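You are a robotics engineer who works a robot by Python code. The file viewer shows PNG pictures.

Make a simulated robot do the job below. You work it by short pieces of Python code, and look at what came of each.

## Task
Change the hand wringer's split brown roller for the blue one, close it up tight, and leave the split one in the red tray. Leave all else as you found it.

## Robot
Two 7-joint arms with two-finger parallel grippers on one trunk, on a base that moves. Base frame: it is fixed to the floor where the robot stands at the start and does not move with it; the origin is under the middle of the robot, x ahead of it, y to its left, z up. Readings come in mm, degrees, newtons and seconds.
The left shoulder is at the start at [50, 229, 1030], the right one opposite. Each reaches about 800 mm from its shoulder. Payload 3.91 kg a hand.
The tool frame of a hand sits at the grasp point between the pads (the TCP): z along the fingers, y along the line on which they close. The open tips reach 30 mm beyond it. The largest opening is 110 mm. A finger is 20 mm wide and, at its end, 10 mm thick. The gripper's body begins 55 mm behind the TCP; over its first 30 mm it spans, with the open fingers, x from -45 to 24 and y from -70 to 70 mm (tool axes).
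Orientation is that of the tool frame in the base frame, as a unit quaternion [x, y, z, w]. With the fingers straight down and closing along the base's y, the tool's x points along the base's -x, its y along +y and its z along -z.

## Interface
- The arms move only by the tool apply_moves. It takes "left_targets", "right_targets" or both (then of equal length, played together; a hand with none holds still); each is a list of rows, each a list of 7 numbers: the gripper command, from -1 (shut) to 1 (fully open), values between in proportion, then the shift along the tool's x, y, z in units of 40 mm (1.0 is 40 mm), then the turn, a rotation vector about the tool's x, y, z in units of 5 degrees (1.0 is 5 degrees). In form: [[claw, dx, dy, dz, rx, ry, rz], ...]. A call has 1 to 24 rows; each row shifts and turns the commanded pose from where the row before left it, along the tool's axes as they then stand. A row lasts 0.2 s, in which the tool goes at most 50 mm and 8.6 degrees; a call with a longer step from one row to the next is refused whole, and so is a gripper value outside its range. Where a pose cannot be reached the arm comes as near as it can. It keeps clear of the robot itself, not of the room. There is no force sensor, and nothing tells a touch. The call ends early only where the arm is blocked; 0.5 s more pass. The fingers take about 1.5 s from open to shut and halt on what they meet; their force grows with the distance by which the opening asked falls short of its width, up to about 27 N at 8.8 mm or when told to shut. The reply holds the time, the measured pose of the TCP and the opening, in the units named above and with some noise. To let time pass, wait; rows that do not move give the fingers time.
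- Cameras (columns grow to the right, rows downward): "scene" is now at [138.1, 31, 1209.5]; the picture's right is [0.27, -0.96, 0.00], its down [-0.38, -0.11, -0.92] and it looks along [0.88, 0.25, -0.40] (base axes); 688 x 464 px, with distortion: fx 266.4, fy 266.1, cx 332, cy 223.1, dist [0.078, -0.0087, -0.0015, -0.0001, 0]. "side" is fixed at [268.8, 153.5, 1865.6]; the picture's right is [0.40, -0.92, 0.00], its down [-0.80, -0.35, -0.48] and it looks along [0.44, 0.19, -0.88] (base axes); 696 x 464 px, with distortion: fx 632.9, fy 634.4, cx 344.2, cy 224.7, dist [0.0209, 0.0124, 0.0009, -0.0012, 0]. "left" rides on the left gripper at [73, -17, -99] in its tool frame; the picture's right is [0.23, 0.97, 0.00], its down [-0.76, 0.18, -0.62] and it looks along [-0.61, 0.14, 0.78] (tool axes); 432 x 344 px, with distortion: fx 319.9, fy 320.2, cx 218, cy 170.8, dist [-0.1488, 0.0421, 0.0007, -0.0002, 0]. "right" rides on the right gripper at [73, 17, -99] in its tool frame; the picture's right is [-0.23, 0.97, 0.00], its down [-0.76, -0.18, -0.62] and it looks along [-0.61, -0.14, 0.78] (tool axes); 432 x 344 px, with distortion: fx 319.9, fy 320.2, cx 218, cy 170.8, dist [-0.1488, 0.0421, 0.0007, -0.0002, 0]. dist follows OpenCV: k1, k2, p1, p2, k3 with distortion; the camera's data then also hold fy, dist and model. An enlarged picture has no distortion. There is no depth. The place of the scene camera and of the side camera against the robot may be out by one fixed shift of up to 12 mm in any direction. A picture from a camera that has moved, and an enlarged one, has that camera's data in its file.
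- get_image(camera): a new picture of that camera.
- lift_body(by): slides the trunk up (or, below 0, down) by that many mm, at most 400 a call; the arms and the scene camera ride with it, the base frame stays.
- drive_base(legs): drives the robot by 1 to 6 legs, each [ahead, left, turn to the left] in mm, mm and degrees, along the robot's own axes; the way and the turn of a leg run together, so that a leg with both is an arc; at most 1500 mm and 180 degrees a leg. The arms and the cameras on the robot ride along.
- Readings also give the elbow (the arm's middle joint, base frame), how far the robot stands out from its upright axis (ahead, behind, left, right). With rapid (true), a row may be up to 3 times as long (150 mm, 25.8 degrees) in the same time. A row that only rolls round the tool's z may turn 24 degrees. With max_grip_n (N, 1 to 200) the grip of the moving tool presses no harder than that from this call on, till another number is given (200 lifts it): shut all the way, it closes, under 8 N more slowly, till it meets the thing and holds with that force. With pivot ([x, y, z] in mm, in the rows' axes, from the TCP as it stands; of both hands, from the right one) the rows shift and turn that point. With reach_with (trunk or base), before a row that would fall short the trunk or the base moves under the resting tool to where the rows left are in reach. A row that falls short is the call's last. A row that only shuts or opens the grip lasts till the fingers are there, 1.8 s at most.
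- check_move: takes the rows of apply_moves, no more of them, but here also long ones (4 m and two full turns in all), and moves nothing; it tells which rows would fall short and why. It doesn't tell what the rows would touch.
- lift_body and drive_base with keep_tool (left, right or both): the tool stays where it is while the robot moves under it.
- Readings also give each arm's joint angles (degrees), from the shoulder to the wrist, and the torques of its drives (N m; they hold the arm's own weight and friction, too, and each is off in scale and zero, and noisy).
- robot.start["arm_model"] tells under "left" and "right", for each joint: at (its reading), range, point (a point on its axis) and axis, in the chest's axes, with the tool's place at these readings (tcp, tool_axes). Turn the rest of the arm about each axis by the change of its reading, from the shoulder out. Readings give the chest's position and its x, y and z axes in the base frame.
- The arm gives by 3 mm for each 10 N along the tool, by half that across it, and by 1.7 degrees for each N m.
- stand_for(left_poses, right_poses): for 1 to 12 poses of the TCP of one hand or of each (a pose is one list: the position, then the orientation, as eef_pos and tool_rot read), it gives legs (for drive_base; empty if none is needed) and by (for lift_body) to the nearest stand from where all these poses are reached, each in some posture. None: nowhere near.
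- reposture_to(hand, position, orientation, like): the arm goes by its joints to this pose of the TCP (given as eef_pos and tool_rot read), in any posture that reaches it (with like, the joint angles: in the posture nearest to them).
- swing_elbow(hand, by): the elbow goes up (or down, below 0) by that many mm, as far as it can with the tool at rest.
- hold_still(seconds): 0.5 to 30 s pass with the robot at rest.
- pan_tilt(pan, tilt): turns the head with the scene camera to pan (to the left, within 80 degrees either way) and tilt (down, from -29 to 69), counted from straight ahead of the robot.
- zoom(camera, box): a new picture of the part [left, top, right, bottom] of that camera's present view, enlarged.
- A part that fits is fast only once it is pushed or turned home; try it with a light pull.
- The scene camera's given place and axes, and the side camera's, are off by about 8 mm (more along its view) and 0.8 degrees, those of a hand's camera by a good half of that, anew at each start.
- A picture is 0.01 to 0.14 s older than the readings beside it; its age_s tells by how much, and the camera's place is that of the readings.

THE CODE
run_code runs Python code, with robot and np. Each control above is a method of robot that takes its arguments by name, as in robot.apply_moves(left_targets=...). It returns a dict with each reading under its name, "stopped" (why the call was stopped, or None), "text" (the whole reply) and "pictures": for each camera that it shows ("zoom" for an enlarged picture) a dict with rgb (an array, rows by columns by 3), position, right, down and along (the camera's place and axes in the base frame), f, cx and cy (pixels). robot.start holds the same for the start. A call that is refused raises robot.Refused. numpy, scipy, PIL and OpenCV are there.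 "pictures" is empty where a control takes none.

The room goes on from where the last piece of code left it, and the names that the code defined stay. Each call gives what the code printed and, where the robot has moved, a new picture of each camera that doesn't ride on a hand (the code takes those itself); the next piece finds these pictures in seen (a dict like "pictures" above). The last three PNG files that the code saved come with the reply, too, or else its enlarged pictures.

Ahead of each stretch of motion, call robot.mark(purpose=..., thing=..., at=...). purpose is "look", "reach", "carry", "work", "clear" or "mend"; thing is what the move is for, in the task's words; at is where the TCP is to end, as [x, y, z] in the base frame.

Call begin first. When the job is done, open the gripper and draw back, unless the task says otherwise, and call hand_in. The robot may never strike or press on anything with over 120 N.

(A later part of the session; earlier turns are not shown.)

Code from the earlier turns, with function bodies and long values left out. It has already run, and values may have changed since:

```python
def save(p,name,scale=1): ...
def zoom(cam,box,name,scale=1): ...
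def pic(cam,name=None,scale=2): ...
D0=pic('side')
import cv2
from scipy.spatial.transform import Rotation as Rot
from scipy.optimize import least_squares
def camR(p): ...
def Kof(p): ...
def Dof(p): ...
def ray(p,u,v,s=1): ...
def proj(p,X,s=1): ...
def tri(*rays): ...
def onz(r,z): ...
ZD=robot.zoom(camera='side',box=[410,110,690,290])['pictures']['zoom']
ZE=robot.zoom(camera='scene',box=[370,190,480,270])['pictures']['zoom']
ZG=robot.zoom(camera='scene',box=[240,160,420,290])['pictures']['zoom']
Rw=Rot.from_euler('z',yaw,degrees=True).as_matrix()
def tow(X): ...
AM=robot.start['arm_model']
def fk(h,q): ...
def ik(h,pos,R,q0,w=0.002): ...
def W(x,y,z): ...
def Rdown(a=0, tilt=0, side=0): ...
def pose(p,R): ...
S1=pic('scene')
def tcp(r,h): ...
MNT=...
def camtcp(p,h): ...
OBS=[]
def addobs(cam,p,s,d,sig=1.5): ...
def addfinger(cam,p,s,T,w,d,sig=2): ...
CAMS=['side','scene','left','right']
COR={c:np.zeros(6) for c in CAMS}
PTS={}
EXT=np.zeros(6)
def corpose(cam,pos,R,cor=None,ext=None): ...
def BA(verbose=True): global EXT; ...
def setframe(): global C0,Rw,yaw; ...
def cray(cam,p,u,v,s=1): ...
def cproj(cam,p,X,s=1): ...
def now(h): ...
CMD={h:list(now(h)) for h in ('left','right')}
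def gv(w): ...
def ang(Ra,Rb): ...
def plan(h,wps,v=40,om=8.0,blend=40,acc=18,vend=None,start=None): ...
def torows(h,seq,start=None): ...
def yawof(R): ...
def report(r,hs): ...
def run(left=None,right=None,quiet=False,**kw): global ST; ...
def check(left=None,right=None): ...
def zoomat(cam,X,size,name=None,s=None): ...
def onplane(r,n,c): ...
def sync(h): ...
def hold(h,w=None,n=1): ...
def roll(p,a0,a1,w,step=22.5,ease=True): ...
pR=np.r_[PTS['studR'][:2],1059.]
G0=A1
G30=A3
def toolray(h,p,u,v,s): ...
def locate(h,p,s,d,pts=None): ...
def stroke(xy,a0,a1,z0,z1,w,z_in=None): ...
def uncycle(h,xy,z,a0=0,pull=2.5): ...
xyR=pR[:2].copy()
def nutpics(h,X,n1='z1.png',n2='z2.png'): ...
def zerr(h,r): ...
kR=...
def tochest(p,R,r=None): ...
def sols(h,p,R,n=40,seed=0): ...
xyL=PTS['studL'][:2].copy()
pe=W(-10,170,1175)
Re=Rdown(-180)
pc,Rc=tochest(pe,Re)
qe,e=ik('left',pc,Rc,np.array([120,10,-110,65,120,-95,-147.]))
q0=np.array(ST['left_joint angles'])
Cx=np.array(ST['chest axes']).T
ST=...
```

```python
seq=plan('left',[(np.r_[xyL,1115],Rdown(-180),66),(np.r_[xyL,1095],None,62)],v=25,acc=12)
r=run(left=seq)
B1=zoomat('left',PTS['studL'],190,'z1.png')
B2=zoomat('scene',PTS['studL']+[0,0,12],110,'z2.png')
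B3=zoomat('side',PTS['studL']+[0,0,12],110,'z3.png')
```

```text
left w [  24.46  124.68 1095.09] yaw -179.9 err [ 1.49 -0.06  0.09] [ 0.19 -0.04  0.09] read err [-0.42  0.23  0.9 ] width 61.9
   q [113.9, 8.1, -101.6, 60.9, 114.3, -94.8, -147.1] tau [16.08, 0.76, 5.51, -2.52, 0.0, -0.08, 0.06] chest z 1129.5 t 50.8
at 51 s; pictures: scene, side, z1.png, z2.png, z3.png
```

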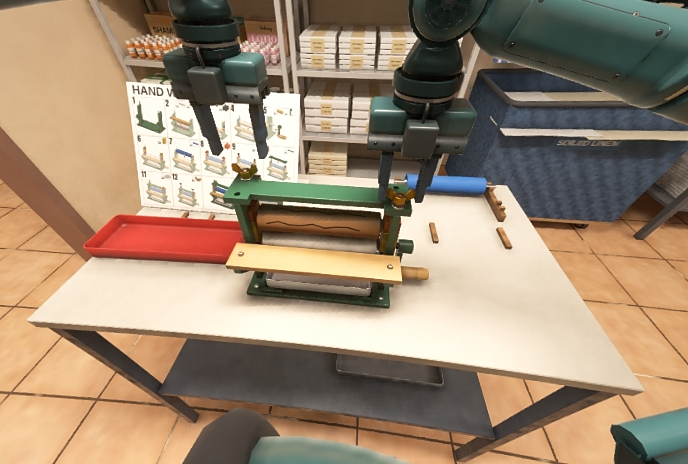

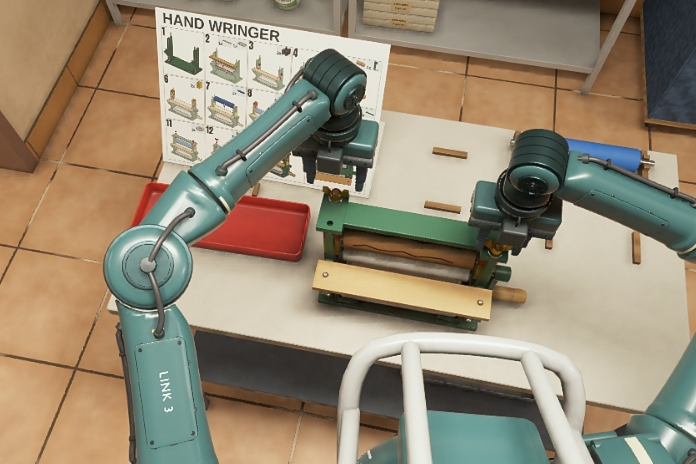

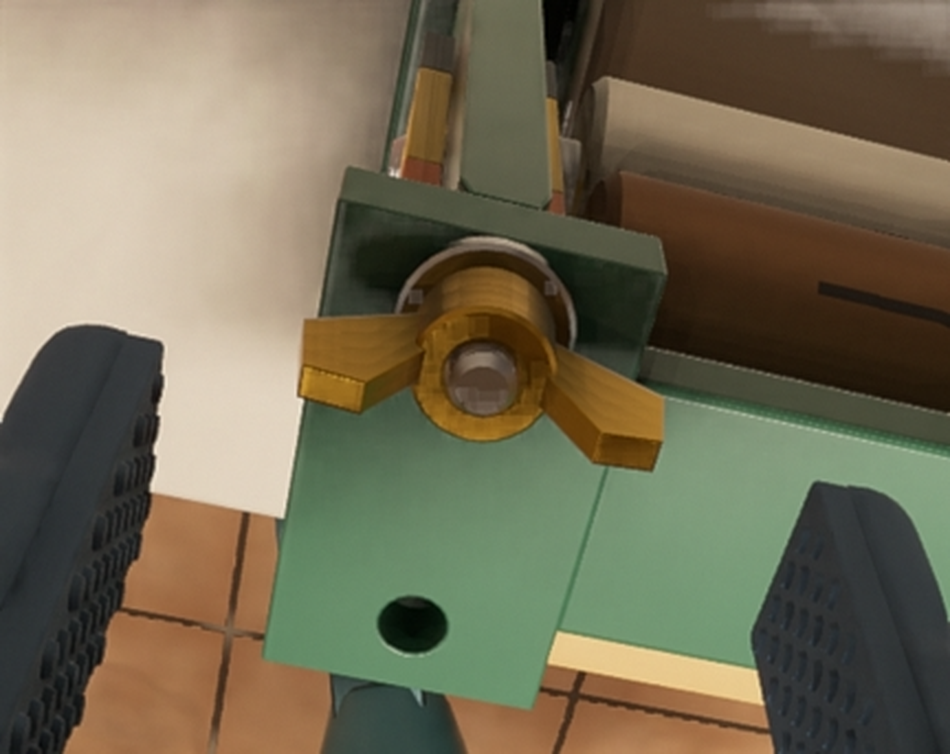

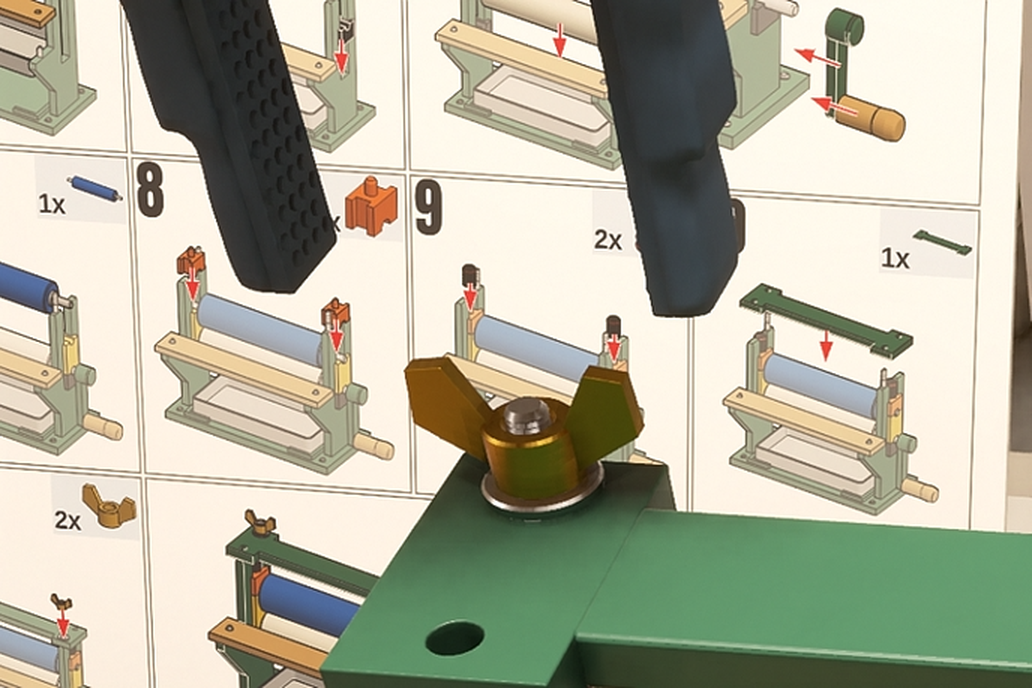

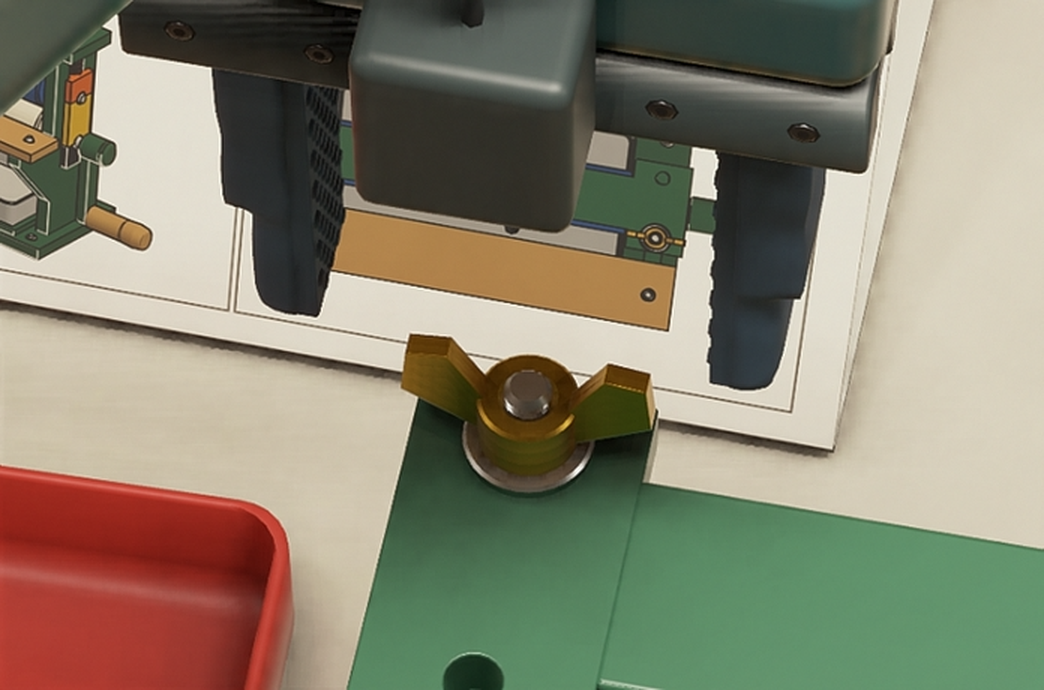

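```python
TL2=camtcp(B1,'left')
addobs('left',B1,2.2,dict(studL=(480,391),holeL=(412,625),BL=(340,199),BL2=(667,274),FL=(263,657),FL2=(533,709)),2)
addfinger('left',B1,2.2,TL2,61.9,{(1,-1):(164,342),(1,1):(815,481),(-1,1):(750,640)},2.5)
addobs('scene',B2,1.5,dict(studL=(522,405),holeL=(455,639),BL2=(666,464),FL=(321,672),BL=(464,453)))
addfinger('scene',B2,1.5,TL2,61.9,{(-1,-1):(297,293),(1,-1):(338,241),(-1,1):(652,316)},2)
addfinger('side',B3,1.5,TL2,61.9,{(-1,-1):(318,317),(-1,1):(709,385)},2)
addobs('side',B3,1.5,dict(studL=(527,388),BL2=(659,410)))
addobs('right',G0,2.2,dict(holeR=(555,652),FR=(208,207),FR2=(672,106),BR2=(758,694),BR=(392,752),studR=(467,382)),2)
addfinger('right',G0,2.2,camtcp(G0,'right'),40.6,{(1,-1):(186,259),(1,1):(698,151)},2.5)
addobs('right',G30,2.2,dict(holeR=(322,644),FR=(266,95),BR2=(473,754),studR=(461,378)),2)
PLANES=[['FL','FL2','holeL','BL2','BL','holeR','BR','BR2','FR','FR2'],['studL','studR'],['boardL','boardR'],['baseL','baseR'],['tabFL','tabFR','tabBR'],['blueL','blueR']]
SHOT={}
def BA(verbose=True):
    global EXT
    cnt={}
    for o in OBS:
        if isinstance(o[4],str): cnt[o[4]]=cnt.get(o[4],0)+1
    keys=sorted(k for k in cnt if cnt[k]>1)
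    obs=[o for o in OBS if not isinstance(o[4],str) or o[4] in keys]
    for k in keys:
        if k not in PTS:
            rs=[]
            for o in obs:
                if isinstance(o[4],str) and o[4]==k:
                    d=o[2].T@np.r_[o[3],1]; rs.append((o[1],d/np.linalg.norm(d)))
            PTS[k]=tri(*rs)[0]
    shots=[]; 
    def sid(cam,pos):
        for i,(c,p) in enumerate(shots):
            if c==cam and np.linalg.norm(p-pos)<.15: return i
        shots.append((cam,pos)); return len(shots)-1
    si=np.array([sid(o[0],o[1]) for o in obs]); ci=np.array([CAMS.index(o[0]) for o in obs])
    isw=np.array([isinstance(o[4],str) for o in obs]); ki={k:i for i,k in enumerate(keys)}
    pi=np.array([ki[o[4]] if w else 0 for o,w in zip(obs,isw)])
    hs=np.zeros(len(obs),int)
    for j,o in enumerate(obs):
        if not isw[j]:
            k=o[4]; best=min(((np.linalg.norm(p-(k[1]+k[2]@MNT[c][0])),i) for i,(c,p) in enumerate(shots) if c in MNT)); hs[j]=best[1]
    POS=np.array([o[1] for o in obs]);RR=np.array([o[2] for o in obs]);NN=np.array([o[3] for o in obs]);SG=np.array([o[5] for o in obs])
    Tt=np.array([np.zeros(3) if w else o[4][1] for o,w in zip(obs,isw)]);TR=np.array([np.eye(3) if w else o[4][2] for o,w in zip(obs,isw)])
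    TS=np.array([[0,0,0] if w else o[4][3:6] for o,w in zip(obs,isw)],float)
    SP=np.array([p for c,p in shots]); ssig=np.array([[1e-3]*6 if c=='side' else [.8,.8,.8,.1,.1,.1] for c,p in shots])
    nk=len(keys); ns=len(shots)
    x0=np.concatenate([COR[c] for c in CAMS]+[EXT]+[PTS[k] for k in keys]+[np.zeros(6*ns)])
    pri=np.r_[[9,9,12,.7,.7,.7],[7,7,10,.7,.7,.7],[3.5,3.5,5,.4,.4,.4],[3.5,3.5,5,.4,.4,.4],[5,5,5,.6,.3,.4]]
    pl=[(ki[a],ki[b]) for g in PLANES for a,b in zip([k for k in g if k in ki][:-1],[k for k in g if k in ki][1:])]
    def f(x,det=False):
        c=x[:24].reshape(4,6);e=x[24:30];X=x[30:30+3*nk].reshape(-1,3);S=x[30+3*nk:].reshape(-1,6)
        Rc=Rot.from_rotvec(np.radians(c[:,3:])).as_matrix();Rs=Rot.from_rotvec(np.radians(S[:,3:])).as_matrix()
        Rn=np.einsum('nij,nkj->nik',RR,Rs[si])
        p=POS+S[si,:3]+np.einsum('nji,nj->ni',Rn,c[ci,:3])+(ci==1)[:,None]*e[:3]
        loc=np.c_[TS[:,0]*(10+e[4]),TS[:,1]*(TS[:,2]/2+e[3]),np.full(len(obs),30+e[5])]
        Xt=Tt+np.einsum('nij,nj->ni',TR,loc); Xt=SP[hs]+S[hs,:3]+np.einsum('nij,nj->ni',Rs[hs],Xt-SP[hs])
        Y=np.where(isw[:,None],X[pi],Xt)
        v=np.einsum('nij,nj->ni',Rc[ci],np.einsum('nij,nj->ni',Rn,Y-p)); r=v[:,:2]/v[:,2:]-NN
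        if det: return r*v[:,2:]
        return np.r_[(r/np.hypot(SG,.08/v[:,2])[:,None]).ravel(),x[:30]/pri,(S/ssig).ravel(),[(X[a,2]-X[b,2])/.15 for a,b in pl]]
    s=least_squares(f,x0,loss='soft_l1',f_scale=2,x_scale='jac',max_nfev=40); x=s.x
    for i,c in enumerate(CAMS): COR[c]=x[6*i:6*i+6]
    EXT=x[24:30]
    for k in keys: PTS[k]=x[30+3*ki[k]:33+3*ki[k]]
    cov=np.linalg.pinv(s.jac.T@s.jac); sd=np.sqrt(np.diag(cov))
    if verbose:
        print('cost',s.cost,len(obs))
        for i,c in enumerate(CAMS): print(c,COR[c],'+-',sd[6*i:6*i+6])
        print('ext',EXT)
        for k in keys: print(k,PTS[k],'w',tow(PTS[k]),'+-',sd[30+3*ki[k]:33+3*ki[k]])
        for (c,p),S in zip(shots,x[30+3*nk:].reshape(-1,6)): print('  shot',c,p,S)
        for o,r,z in zip(obs,f(x,True),s.fun[:2*len(obs)].reshape(-1,2)):
            if np.abs(z).max()>2.2: print('  res',o[0],o[4] if isinstance(o[4],str) else o[4][3:],r,z)
BA()
X,e=locate('left',B1,2.2,dict(studL=(480,391),holeL=(412,625),BL=(340,199),BL2=(667,274),FL=(263,657),FL2=(533,709))); print('left vs stud',Rw.T@(X-PTS['studL']),'vs cmd',Rw.T@(X-CMD['left'][0]),e)
X,e=locate('right',G0,2.2,dict(holeR=(555,652),FR=(208,207),FR2=(672,106),BR2=(758,694),BR=(392,752),studR=(467,382))); print('right vs stud',Rw.T@(X-PTS['studR']),'vs cmd',Rw.T@(X-pR),e)
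```

```text
cost 49.31433784283222 127
side [ 7.28  4.96  2.98 -0.31 -0.32 -0.25] +- [2.41 2.85 1.53 0.18 0.15 0.08]
scene [ 3.57 -1.2  -0.7   0.73 -0.29 -0.04] +- [4.23 3.41 3.42 0.13 0.12 0.09]
left [ 2.53  0.09 -4.32  0.22 -0.1   0.07] +- [0.57 0.62 0.46 0.21 0.18 0.08]
right [-3.41 -1.77  2.71 -0.05  0.4   0.25] +- [0.36 0.43 0.46 0.14 0.12 0.06]
ext [ 0.35 -1.63 -0.43  0.78 -0.26 -0.02]
BL [ 744.55  378.11 1020.85] w [  33.98  144.43 1020.85] +- [0.57 0.52 0.68]
BL2 [ 752.82  339.61 1020.87] w [  34.08  105.05 1020.87] +- [0.55 0.47 0.69]
BR [ 804.74   95.05 1020.84] w [  34.15 -144.96 1020.84] +- [0.62 0.48 0.68]
BR2 [ 796.46  133.81 1020.82] w [  34.1  -105.32 1020.82] +- [0.57 0.45 0.68]
FL [ 678.4   363.97 1020.63] w [ -33.67  144.31 1020.63] +- [0.51 0.49 0.7 ]
FL2 [ 686.76  325.4  1020.74] w [ -33.48  104.85 1020.74] +- [0.5  0.45 0.7 ]
FR [ 738.87   81.16 1020.79] w [ -33.17 -144.88 1020.79] +- [0.49 0.46 0.68]
FR2 [ 730.37  119.94 1020.78] w [ -33.44 -105.19 1020.78] +- [0.48 0.43 0.69]
baseL [663.02 341.12 813.25] w [-53.45 125.16 813.25] +- [1.13 0.84 1.39]
baseR [715.64  96.24 813.23] w [ -52.76 -125.31  813.23] +- [1.19 0.74 1.39]
blueL [1106.79  133.1   827.74] w [ 337.53 -170.38  827.74] +- [3.15 1.01 2.34]
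blueR [1164.4  -140.18  827.74] w [ 337.21 -449.67  827.74] +- [3.37 1.7  2.33]
boardL [649.49 337.45 929.26] w [-67.45 124.37 929.26] +- [0.93 0.69 1.2 ]
boardR [701.17  93.85 929.26] w [ -67.42 -124.65  929.26] +- [0.94 0.68 1.21]
holeL [ 693.2   347.18 1020.84] w [ -22.67  124.82 1020.84] +- [0.51 0.47 0.69]
holeR [ 790.27  112.24 1020.85] w [  23.56 -125.14 1020.85] +- [0.57 0.46 0.68]
studL [ 737.86  356.68 1038.75] w [  22.99  124.86 1038.75] +- [0.54 0.47 0.67]
studR [ 745.06  102.73 1038.76] w [ -22.64 -125.07 1038.76] +- [0.5  0.43 0.68]
tabBR [1228.98 -185.82  798.28] w [ 390.91 -507.71  798.28] +- [3.37 1.89 2.12]
tabFL [490.66 696.03 798.28] w [-148.45  508.1   798.28] +- [1.58 2.69 2.12]
tabFR [ 703.06 -296.74  798.28] w [-146.58 -507.15  798.28] +- [2.34 2.51 2.12]
  shot side [ 268.8  153.5 1865.6] [-0. -0. -0. -0. -0. -0.]
  shot scene [ 138.1   31.  1209.5] [-0.09  0.    0.03 -0.03 -0.01  0.03]
  shot scene [ 412.3  103.9 1274.5] [ 0.19 -0.18  0.13  0.02  0.03  0.01]
  shot right [ 477.8  166.4 1361.9] [ 0.03 -0.6   0.3  -0.03  0.02  0.04]
  shot left [ 392.2  349.5 1200.6] [ 0.07  0.29  0.07  0.04 -0.01  0.02]
  shot right [ 216.    -0.2 1260.8] [ 0.13 -0.23  0.09 -0.03 -0.03 -0.03]
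  shot left [ 450.2  556.5 1301.2] [ 0.11 -0.14 -0.04 -0.   -0.   -0.  ]
  shot right [ 669.7  106.2 1194.4] [ 0.28 -0.19 -0.36  0.01  0.04 -0.03]
  shot scene [ 412.3  103.8 1274.8] [-0.08  0.18 -0.35 -0.04 -0.05 -0.01]
  shot left [ 807.2  388.4 1194.2] [-0.71 -0.03 -0.94  0.01  0.02 -0.04]
  shot scene [ 413.4  103.9 1274.3] [-0.01 -0.04  0.18  0.03  0.03 -0.05]
  shot right [ 669.2  103.4 1157.1] [ 0.2   0.44  0.22  0.02 -0.03 -0.02]
  shot right [ 678.7   65.6 1157. ] [-0.17  0.55  0.6   0.01 -0.01 -0.01]
  res right studL [0.73 0.32] [3.34 1.48]
  res scene (-1, -1, 61.6) [-0.02 -0.77] [-0.06 -2.42]
left vs stud [ 0.65  0.04 55.3 ] vs cmd [ 0.68  0.15 -0.94] [0.23 0.17 0.01 0.06 0.22 0.17]
right vs stud [-0.56 -0.14 19.78] vs cmd [-0.01 -0.51 -0.46] [0.06 0.11 0.08 0.05 0.08 0.12]
at 51 s; pictures: none, as the robot has not moved
```

```python
setframe(); ex=Rw[:,0]; ey=Rw[:,1]
xyL=(CMD['left'][0]-0.65*ex)[:2]
zL0=1059.7; zR0=1059.3; PITCH=0.63
robot.mark(purpose='work',thing='wing nuts',at=list(np.r_[xyL,zL0]))
zr=zR0+PITCH*kR
sr=hold('right',54)+stroke(xyR,180,0,CMD['right'][0][2],zr,54)
sl=hold('left')+plan('left',[(np.r_[xyL,zL0],Rdown(-180),54)],v=8,acc=8)
n=max(len(sr),len(sl)); sr+=[sr[-1]]*(n-len(sr)); sl+=[sl[-1]]*(n-len(sl))
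sr+=[(sr[-1][0],sr[-1][1],0)]; sl+=[(sl[-1][0],sl[-1][1],0)]
r=run(left=sl,right=sr)
a=zoomat('left',PTS['studL'],130,'z1.png',1.6); b=zoomat('right',PTS['studR'],130,'z2.png',1.6)
check(left=stroke(xyL,-180,0,zL0,zL0+1,0),right=stroke(xyR,0,180,zr,zr+3,0,z_in=zr+1))
```

```text
[ 741.6   229.71 1029.8 ] 12.02500897613426
left w [  23.7   125.11 1061.71] yaw -179.9 err [1.58 0.26 2.01] [ 0.27 -0.09  0.08] read err [-1.25 -0.48  1.  ] width 40.7
   q [111.5, 9.1, -103.1, 64.3, 112.9, -91.0, -145.5] tau [15.84, -0.41, 6.22, -1.8, 0.36, 0.42, 0.1] chest z 1128.1 t 54.5
right w [ -23.85 -124.79 1062.5 ] yaw -0.5 err [-0.24 -0.25 -0.58] [-0.14  0.03 -0.47] read err [-2.14 -1.16  0.32] width 40.6
   q [113.0, 47.6, -94.9, 109.5, 108.6, -96.5, 81.2] tau [12.19, -3.54, 4.57, -1.84, 0.17, 0.8, 0.05] chest z 1128.1 t 54.5
every row is in reach
at 55 s; pictures: scene, side, z1.png, z2.png
```

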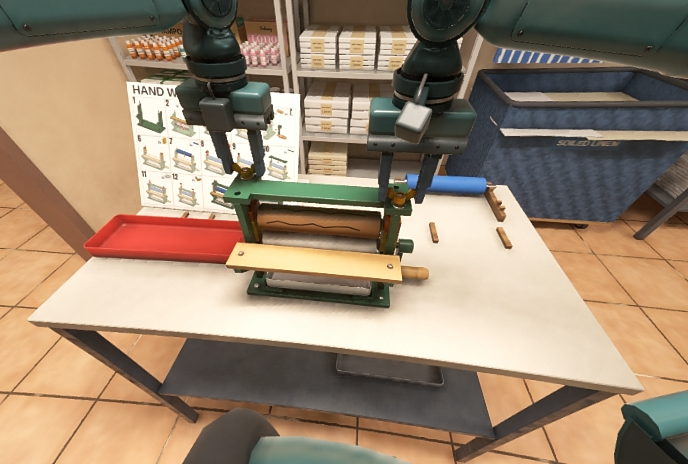

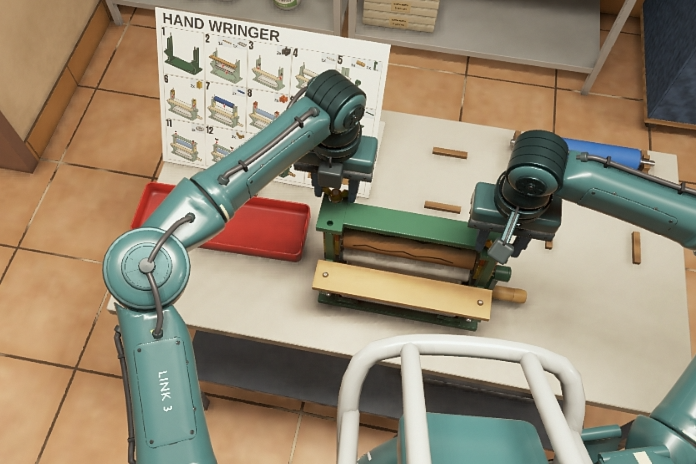

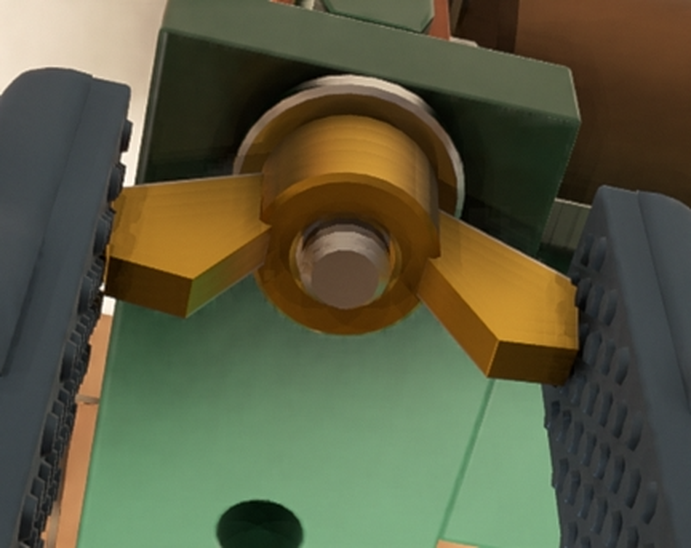

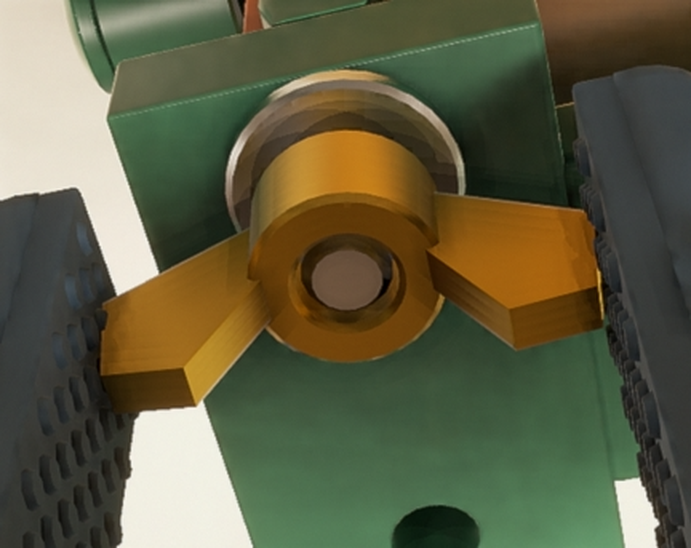

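```python
X,e=locate('left',a,1.6,dict(studL=(343,279),BL=(160,29),BL2=(581,123),holeL=(260,532))); print('left vs stud',Rw.T@(X-PTS['studL']),'vs cmd',Rw.T@(X-CMD['left'][0]),e)
X,e=locate('right',b,1.6,dict(studR=(347,279),FR=(107,119),FR2=(541,24),holeR=(436,540))); print('right vs stud',Rw.T@(X-PTS['studR']),'vs cmd',Rw.T@(X-CMD['right'][0]),e)
```

```text
left vs stud [-0.1  -0.35 21.35] vs cmd [ 0.58 -0.24  0.4 ] [0.09 0.2  0.15 0.21]
right vs stud [-1.25  0.05 24.78] vs cmd [-0.7  -0.32  0.46] [0.08 0.11 0.16 0.11]
at 55 s; pictures: none, as the robot has not moved
```

```python
kL=0
r=run(left=stroke(xyL,-180,0,zL0,zL0+1.,0),right=stroke(xyR,0,180,zr,zr+3,0,z_in=zr+1)); kR+=1;kL+=1
xyR=xyR+0.7*ex[:2]
def both(n,thr=(-1.7,-1.7)):
    global kR,kL
    for i in range(n):
        r=run(left=uncycle('left',xyL,zL0+PITCH*kL,a0=-180,pull=3),right=uncycle('right',xyR,zR0+PITCH*kR,pull=3),quiet=True); kR+=1;kL+=1
        eR=zerr('right',r); eL=zerr('left',r)
        print('R',kR,np.round(eR,1),r['right_width'],r['right_joint torques'][3:],'%.1f'%yawof(now('right')[1]),'| L',kL,np.round(eL,1),r['left_width'],r['left_joint torques'][3:],'%.1f'%yawof(now('left')[1]))
        if r['right_joint torques'][4]<0.7 or abs(r['right_width']-40.6)>1 or abs(r['left_width']-40.6)>1: break
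both(3)
a=zoomat('scene',PTS['studL']+[0,0,5],80,'z1.png',1.); b=zoomat('scene',PTS['studR']+[0,0,5],80,'z2.png',1.)
```

```text
left w [  22.63  124.89 1061.99] yaw 0.0 err [0.51 0.04 1.29] [-0.22 -0.04  0.04] read err [ 0.76 -0.19  0.4 ] width 40.7
   q [121.7, 5.2, -122.2, 64.5, 131.2, -81.3, 28.3] tau [14.58, 1.3, 4.72, -2.46, 0.45, 0.08, 0.13] chest z 1130.3 t 56.7
right w [ -22.3  -125.87 1064.29] yaw 179.4 err [ 1.32 -1.33 -1.79] [-0.06 -0.15 -0.58] read err [-0.19 -1.17 -2.18] width 40.6
   q [101.1, 47.3, -80.2, 109.4, 103.3, -104.3, -96.4] tau [13.24, -3.86, 5.93, 0.12, 1.39, 0.51, 0.0] chest z 1130.3 t 56.7
R 8 [-3.3 -1. ] 40.6 [-1.0, 0.58, 0.21, 0.0] 179.9 | L 2 [-2.2 -2. ] 40.7 [-3.76, 0.23, -0.86, 0.13] 0.2
at 62 s; pictures: scene, side, z1.png, z2.png
```

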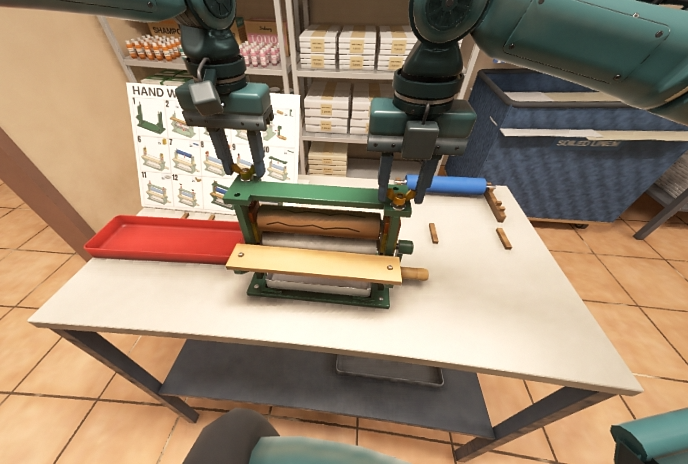

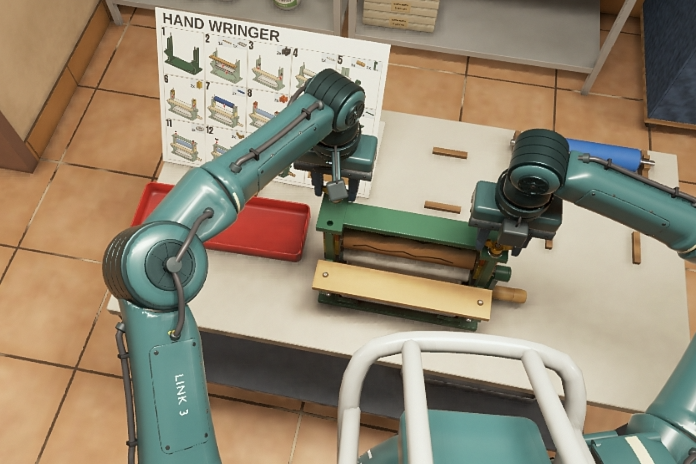

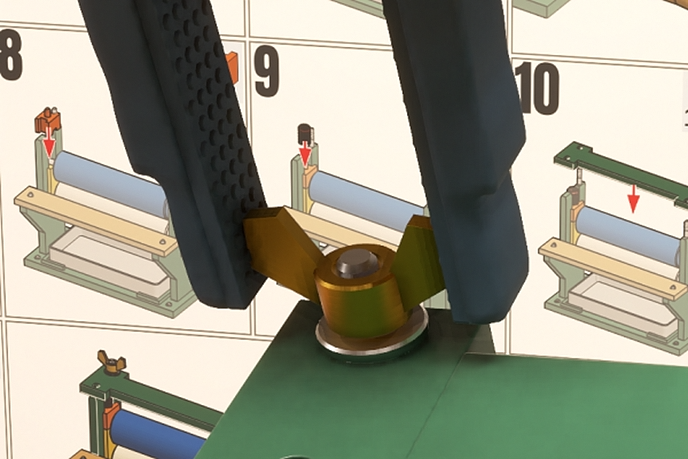

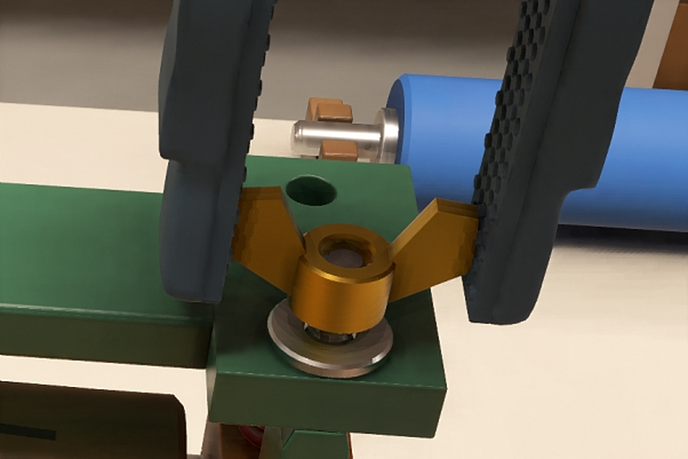

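```python
REF={'L':a,'R':b}; REFk={'L':kL,'R':kR}
BOX={'R':((245,185,470,325),(385,370,462,442)),'L':((250,205,435,330),(425,325,520,385))}
def match(ref,img,box):
    x0,y0,x1,y1=box; T=cv2.GaussianBlur(np.float32(ref['rgb'][y0:y1,x0:x1]),(0,0),1); I=cv2.GaussianBlur(np.float32(img['rgb']),(0,0),1)
    M=cv2.matchTemplate(I,T,cv2.TM_CCOEFF_NORMED); _,mx,_,(u,v)=cv2.minMaxLoc(M)
    sub=lambda m:0.5*(m[0]-m[2])/(m[0]-2*m[1]+m[2])
    du=sub(M[v,u-1:u+2]) if 0<u<M.shape[1]-1 else 0; dv=sub(M[v-1:v+2,u]) if 0<v<M.shape[0]-1 else 0
    return np.array([u+du-x0,v+dv-y0]),mx
def nutrise(s,name=None):
    z=zoomat('scene',PTS['stud'+s]+[0,0,5],80,name,1.)
    n,m1=match(REF[s],z,BOX[s][0]); c,m2=match(REF[s],z,BOX[s][1])
    ppm=np.linalg.norm(cproj('scene',z,PTS['stud'+s]+[0,0,1])-cproj('scene',z,PTS['stud'+s]))
    return REFk[s]*0.625-(n-c)[1]/ppm,round(m1,2),round(m2,2)
HIST={'L':[kL*.625],'R':[kR*.625]}
def both(n):
    global kR,kL
    for i in range(n):
        r=run(left=uncycle('left',xyL,zL0+PITCH*kL,a0=-180,pull=3),right=uncycle('right',xyR,zR0+PITCH*kR,pull=3),quiet=True); kR+=1;kL+=1
        hR=nutrise('R','z2.png');hL=nutrise('L','z1.png'); HIST['R'].append(hR[0]);HIST['L'].append(hL[0])
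        print('R',kR,np.round(hR,2),np.round(zerr('right',r),1),r['right_width'],'| L',kL,np.round(hL,2),np.round(zerr('left',r),1),r['left_width'])
        if any(not .2<HIST[s][-1]-HIST[s][-2]<1.3 for s in 'LR') or abs(r['right_width']-40.6)>1 or abs(r['left_width']-40.6)>1: break
both(5)
```

```text
R 9 [8.14 0.9  1.  ] [0.2 0.3] 40.6 | L 3 [1.76 0.96 1.  ] [-1.7 -3.2] 40.7
at 68 s; pictures: scene, side, z2.png, z1.png
```

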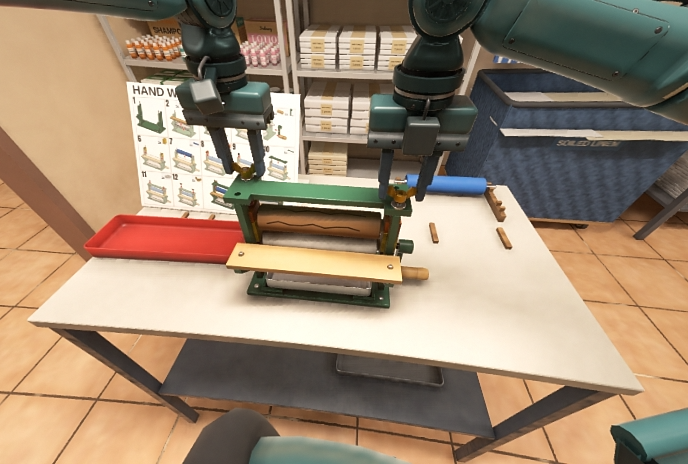

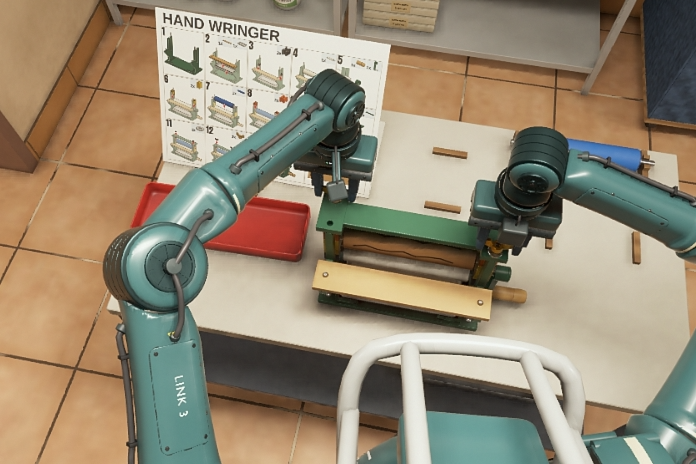

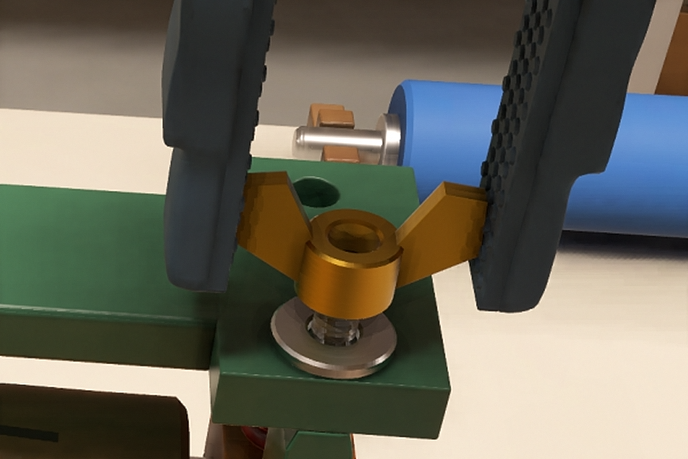

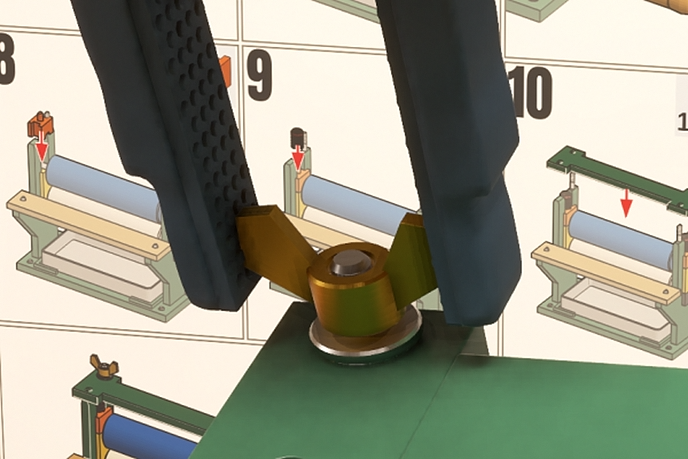

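```python
Z1=zoomat('scene',W(150,-330,800),130,'z1.png'); Z2=zoomat('scene',W(-60,-140,800),110,'z2.png'); Z3=zoomat('side',W(-60,-140,800),110,'z3.png')
```

```text
at 68 s; pictures: z1.png, z2.png, z3.png
```

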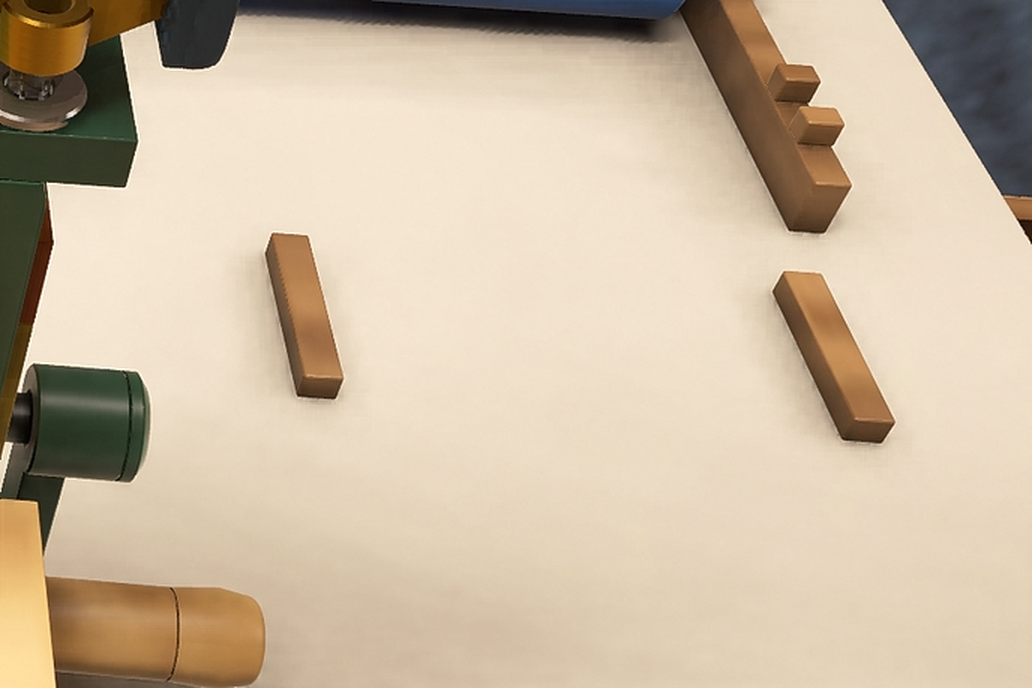

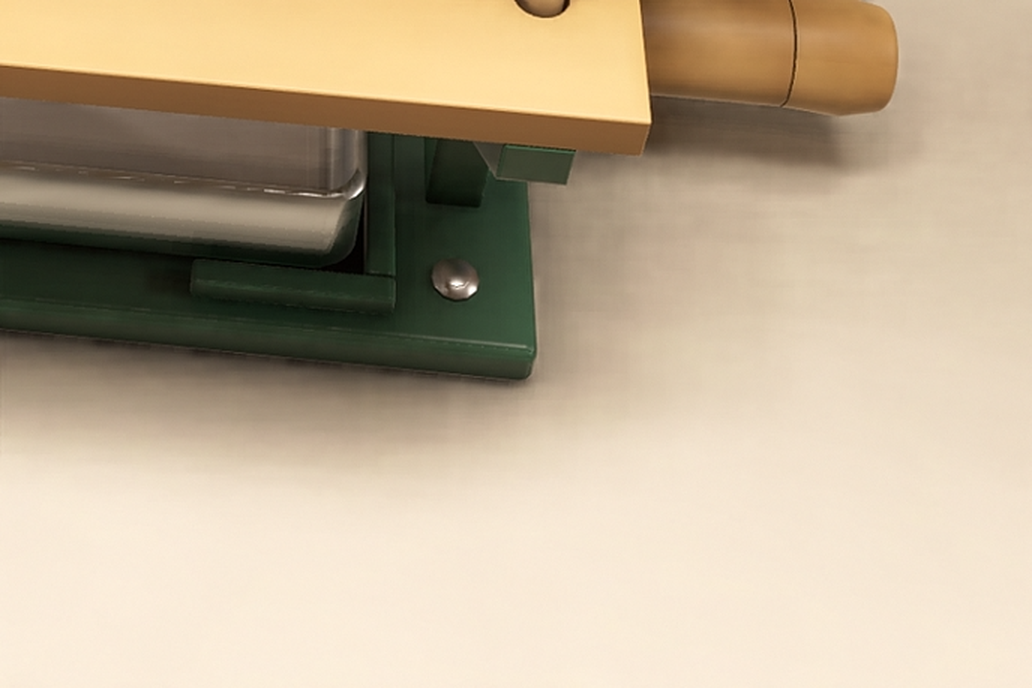

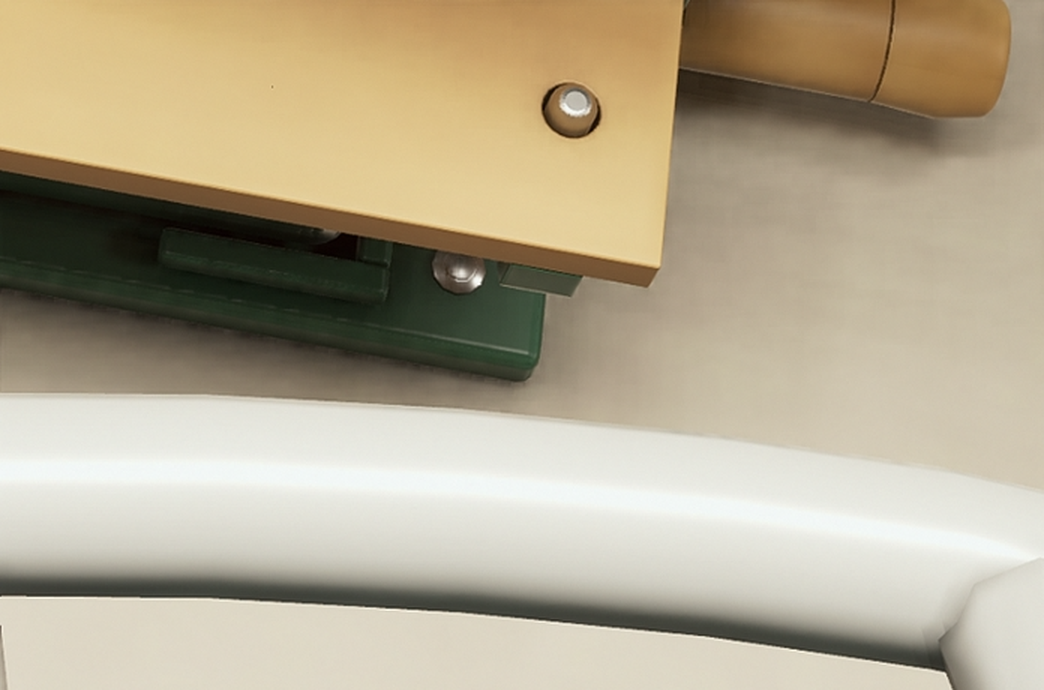

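```python
def T3(*rs):
    X,e=tri(*rs); print(tow(X),np.round(e,1)); return X
T3(cray('scene',Z2,529,380,1.5),cray('side',Z3,528,383,1.5),cray('scene',ZG,493,423))
T3(cray('scene',Z2,455,277,1.5),cray('side',Z3,459,270,1.5),cray('scene',ZG,470,398))
print('batten feet / tops')
T3(cray('scene',Z1,334,399,1.5),cray('side',ZD,529,530,1.5),cray('scene',ZE,378,481,1.5))
T3(cray('scene',Z1,343,378,1.5),cray('side',ZD,533,515,1.5),cray('scene',ZE,380,460,1.5))
T3(cray('scene',Z1,307,236,1.5),cray('side',ZD,538,411,1.5),cray('scene',ZE,349,381,1.5))
T3(cray('scene',Z1,881,443,1.5),cray('side',ZD,856,585,1.5),cray('scene',ZE,824,495,1.5))
T3(cray('scene',Z1,896,422,1.5),cray('side',ZD,862,570,1.5),cray('scene',ZE,829,475,1.5))
T3(cray('scene',Z1,820,273,1.5),cray('side',ZD,858,463,1.5),cray('scene',ZE,767,393,1.5))
T3(cray('scene',Z1,823,233,1.5),cray('side',ZD,880,425,1.5),cray('scene',ZE,773,379,1.5))
print('tray')
for q1,q2 in [((131,235),(84,248)),((147,182),(117,215))]: T3(cray('side',D0,*q1),cray('scene',S1,*q2))
for q in [(131,235),(303,257),(310,204),(147,182)]: print(tow(onz(cray('side',D0,*q),828)))
```

```text
[ -67.08 -141.13  801.4 ] [0.4 0.4 0.3]
[ -51.17 -125.05  811.31] [0.1 0.3 0.2]
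batten feet / tops
[ 121.62 -265.7   799.34] [0.6 0.3 0.4]
[ 126.42 -266.71  805.17] [1.7 1.4 0.7]
[ 186.38 -265.83  807.99] [0.6 0.5 0.5]
[ 121.75 -425.77  799.32] [0.7 0.5 0.3]
[ 126.38 -427.83  805.12] [2.  2.1 0.4]
[ 186.68 -425.75  808.1 ] [0.7 0.9 0.4]
[ 217.24 -440.61  799.27] [0.7 0.4 0.3]
tray
[-12.43 500.24 834.01] [3.1 3.1]
[101.98 513.89 829.18] [0.3 0.3]
[-12.89 503.85 828.  ]
[  3.71 183.39 828.  ]
[115.26 195.14 828.  ]
[102.98 514.34 828.  ]
at 68 s; pictures: none, as the robot has not moved
```

```python
ZT=799.7
def uncycle_slow(h,xy,z,a0=0,pull=3):
    seq=hold(h,54,3)+stroke(xy,a0+180,a0,CMD[h][0][2],z,54)
    seq+=[(seq[-1][0],seq[-1][1],0)]*3
    seq+=stroke(xy,a0,a0+180,z,z+pull,0,z_in=z+1)
    return seq
SPOT={}
nutR_off=CMD['right'][0][2]-(1023.2+HIST['R'][-1]); print(nutR_off)
pN=W(-75,-300,ZT+nutR_off-0.3); SPOT['nutR']=(pN.copy(),Rdown(180))
s1=plan('right',[(np.r_[xyR,1105],Rdown(180),0),(W(-70,-290,1100),None,None),(pN+[0,0,60],None,None),(pN+[0,0,8],None,None)],v=42,acc=14,blend=60,vend=5)
s1=[(np.r_[xyR,CMD['right'][0][2]+d],Rdown(180),0) for d in (2,6)]+plan('right',[(np.r_[xyR,1120],Rdown(180),0),(W(-70,-290,1110),None,None),(pN+[0,0,60],None,None),(pN+[0,0,6],None,None)],v=42,acc=14,blend=40,vend=6,start=(np.r_[xyR,CMD['right'][0][2]+6],Rdown(180),0))
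s1+=[(pN+[0,0,2.5],Rdown(180),0),(pN,Rdown(180),0)]
print(len(s1)); 
sl=uncycle_slow('left',xyL,zL0+PITCH*kL,a0=-180)
check(right=s1)
robot.mark(purpose='carry',thing='right wing nut',at=list(pN))
r=run(left=sl,right=s1); kL+=1
hL=nutrise('L'); HIST['L'].append(hL[0]); print(kL,hL)
a=zoomat('scene',pN-[0,0,28],80,'z1.png',1.); b=zoomat('right',pN-[0,0,25],130,'z2.png',1.6)
```

```text
35.99667721351602
19
every row is in reach
left w [  23.86  124.91 1062.51] yaw -0.0 err [ 1.74  0.06 -2.08] [-0.03 -0.17 -0.03] read err [ 0.72  0.12 -1.59] width 40.7
   q [121.0, 5.4, -120.7, 64.0, 129.8, -82.2, 28.7] tau [17.4, 2.28, 5.32, -4.46, 0.04, -0.61, 0.07] chest z 1128.1 t 73.1
right w [ -77.77 -301.26  836.51] yaw 179.6 err [-2.77 -1.26  1.12] [-0.14  0.04 -0.36] read err [-4.74 -0.9   1.3 ] width 40.6
   q [80.8, 84.9, -103.2, 129.7, 74.6, -73.7, -114.0] tau [6.8, 0.77, 3.51, 0.96, -0.1, 0.02, 0.05] chest z 1128.1 t 73.1
4 (np.float64(2.5226330220667066), 0.93, 1.0)
at 73 s; pictures: scene, side, z1.png, z2.png
```

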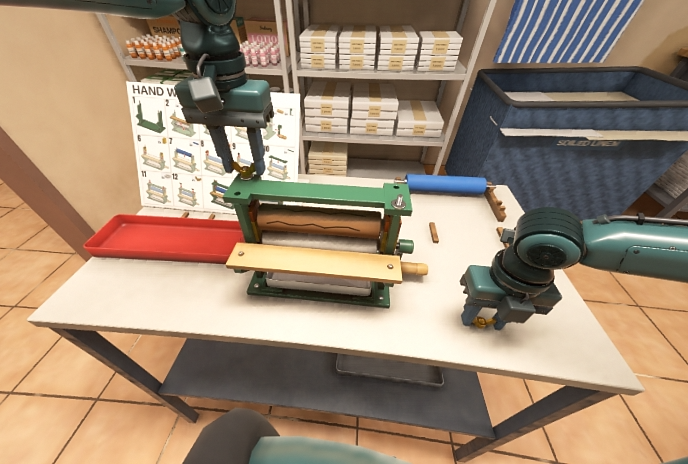

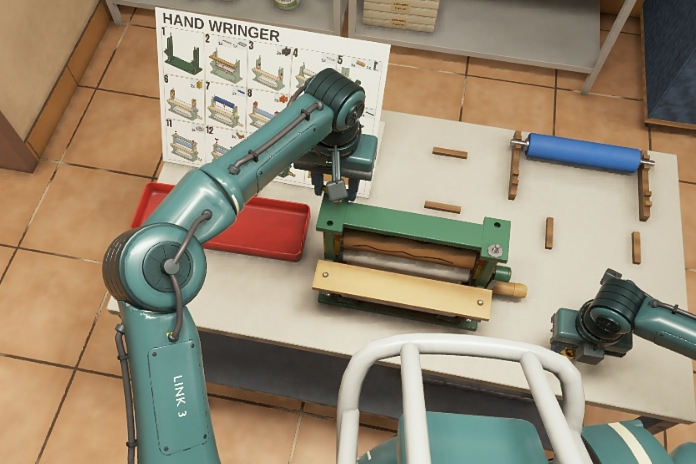

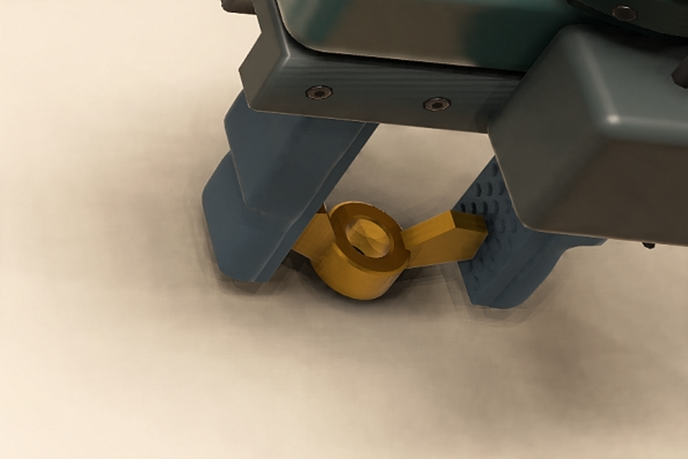

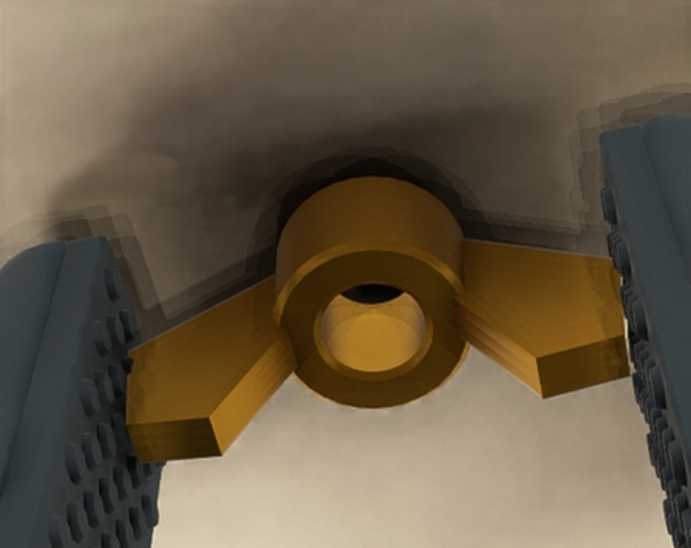

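```python
Z4=zoomat('scene',W(-60,-140,800),110,'z2.png'); Z5=robot.zoom(camera='side',box=[300,170,540,340])['pictures']['zoom']; save(Z5,'z3.png')
Z6=zoomat('scene',W(150,-330,800),130,'z1.png')
print(ST['text'])
```

```text
time: 73.1
left_eef_pos: [737.9, 356.7, 1063.0]
left_tool_rot: [-0.105, 0.994, -0.001, 0.001]
left_width: 40.7
left_joint angles: [121.0, 5.4, -120.7, 64.0, 129.8, -82.2, 28.7]
left_joint torques: [17.4, 2.28, 5.32, -4.46, 0.04, -0.61, 0.07]
left_elbow: [445.9, 427.5, 1278.9]
right_eef_pos: [726.3, -81.2, 836.7]
right_tool_rot: [0.995, 0.102, 0.0, 0.002]
right_width: 40.6
right_joint angles: [80.8, 84.9, -103.2, 129.7, 74.6, -73.7, -114.0]
right_joint torques: [6.8, 0.77, 3.51, 0.96, -0.1, 0.02, 0.05]
right_elbow: [646.3, -355.5, 1116.5]
left joints allow a turn about the tool's z of: [200.0, -150.0]
right joints allow a turn about the tool's z of: [280.0, -50.0]
trunk travel left (down, up): [-350.0, 153.0]
robot x, y, heading: [292.3, 55.1, 30.7]
stands out: [584.0, 295.0, 314.0, 599.0]
chest position: [292.1, 57.5, 1128.1]
chest axes: [[0.861, 0.5086, -0.0006], [-0.5086, 0.861, 0.0], [0.0005, 0.0003, 1.0]]
head pan, tilt: [-12.0, 42.0]
at 73 s; pictures: z2.png, z3.png, z1.png
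```

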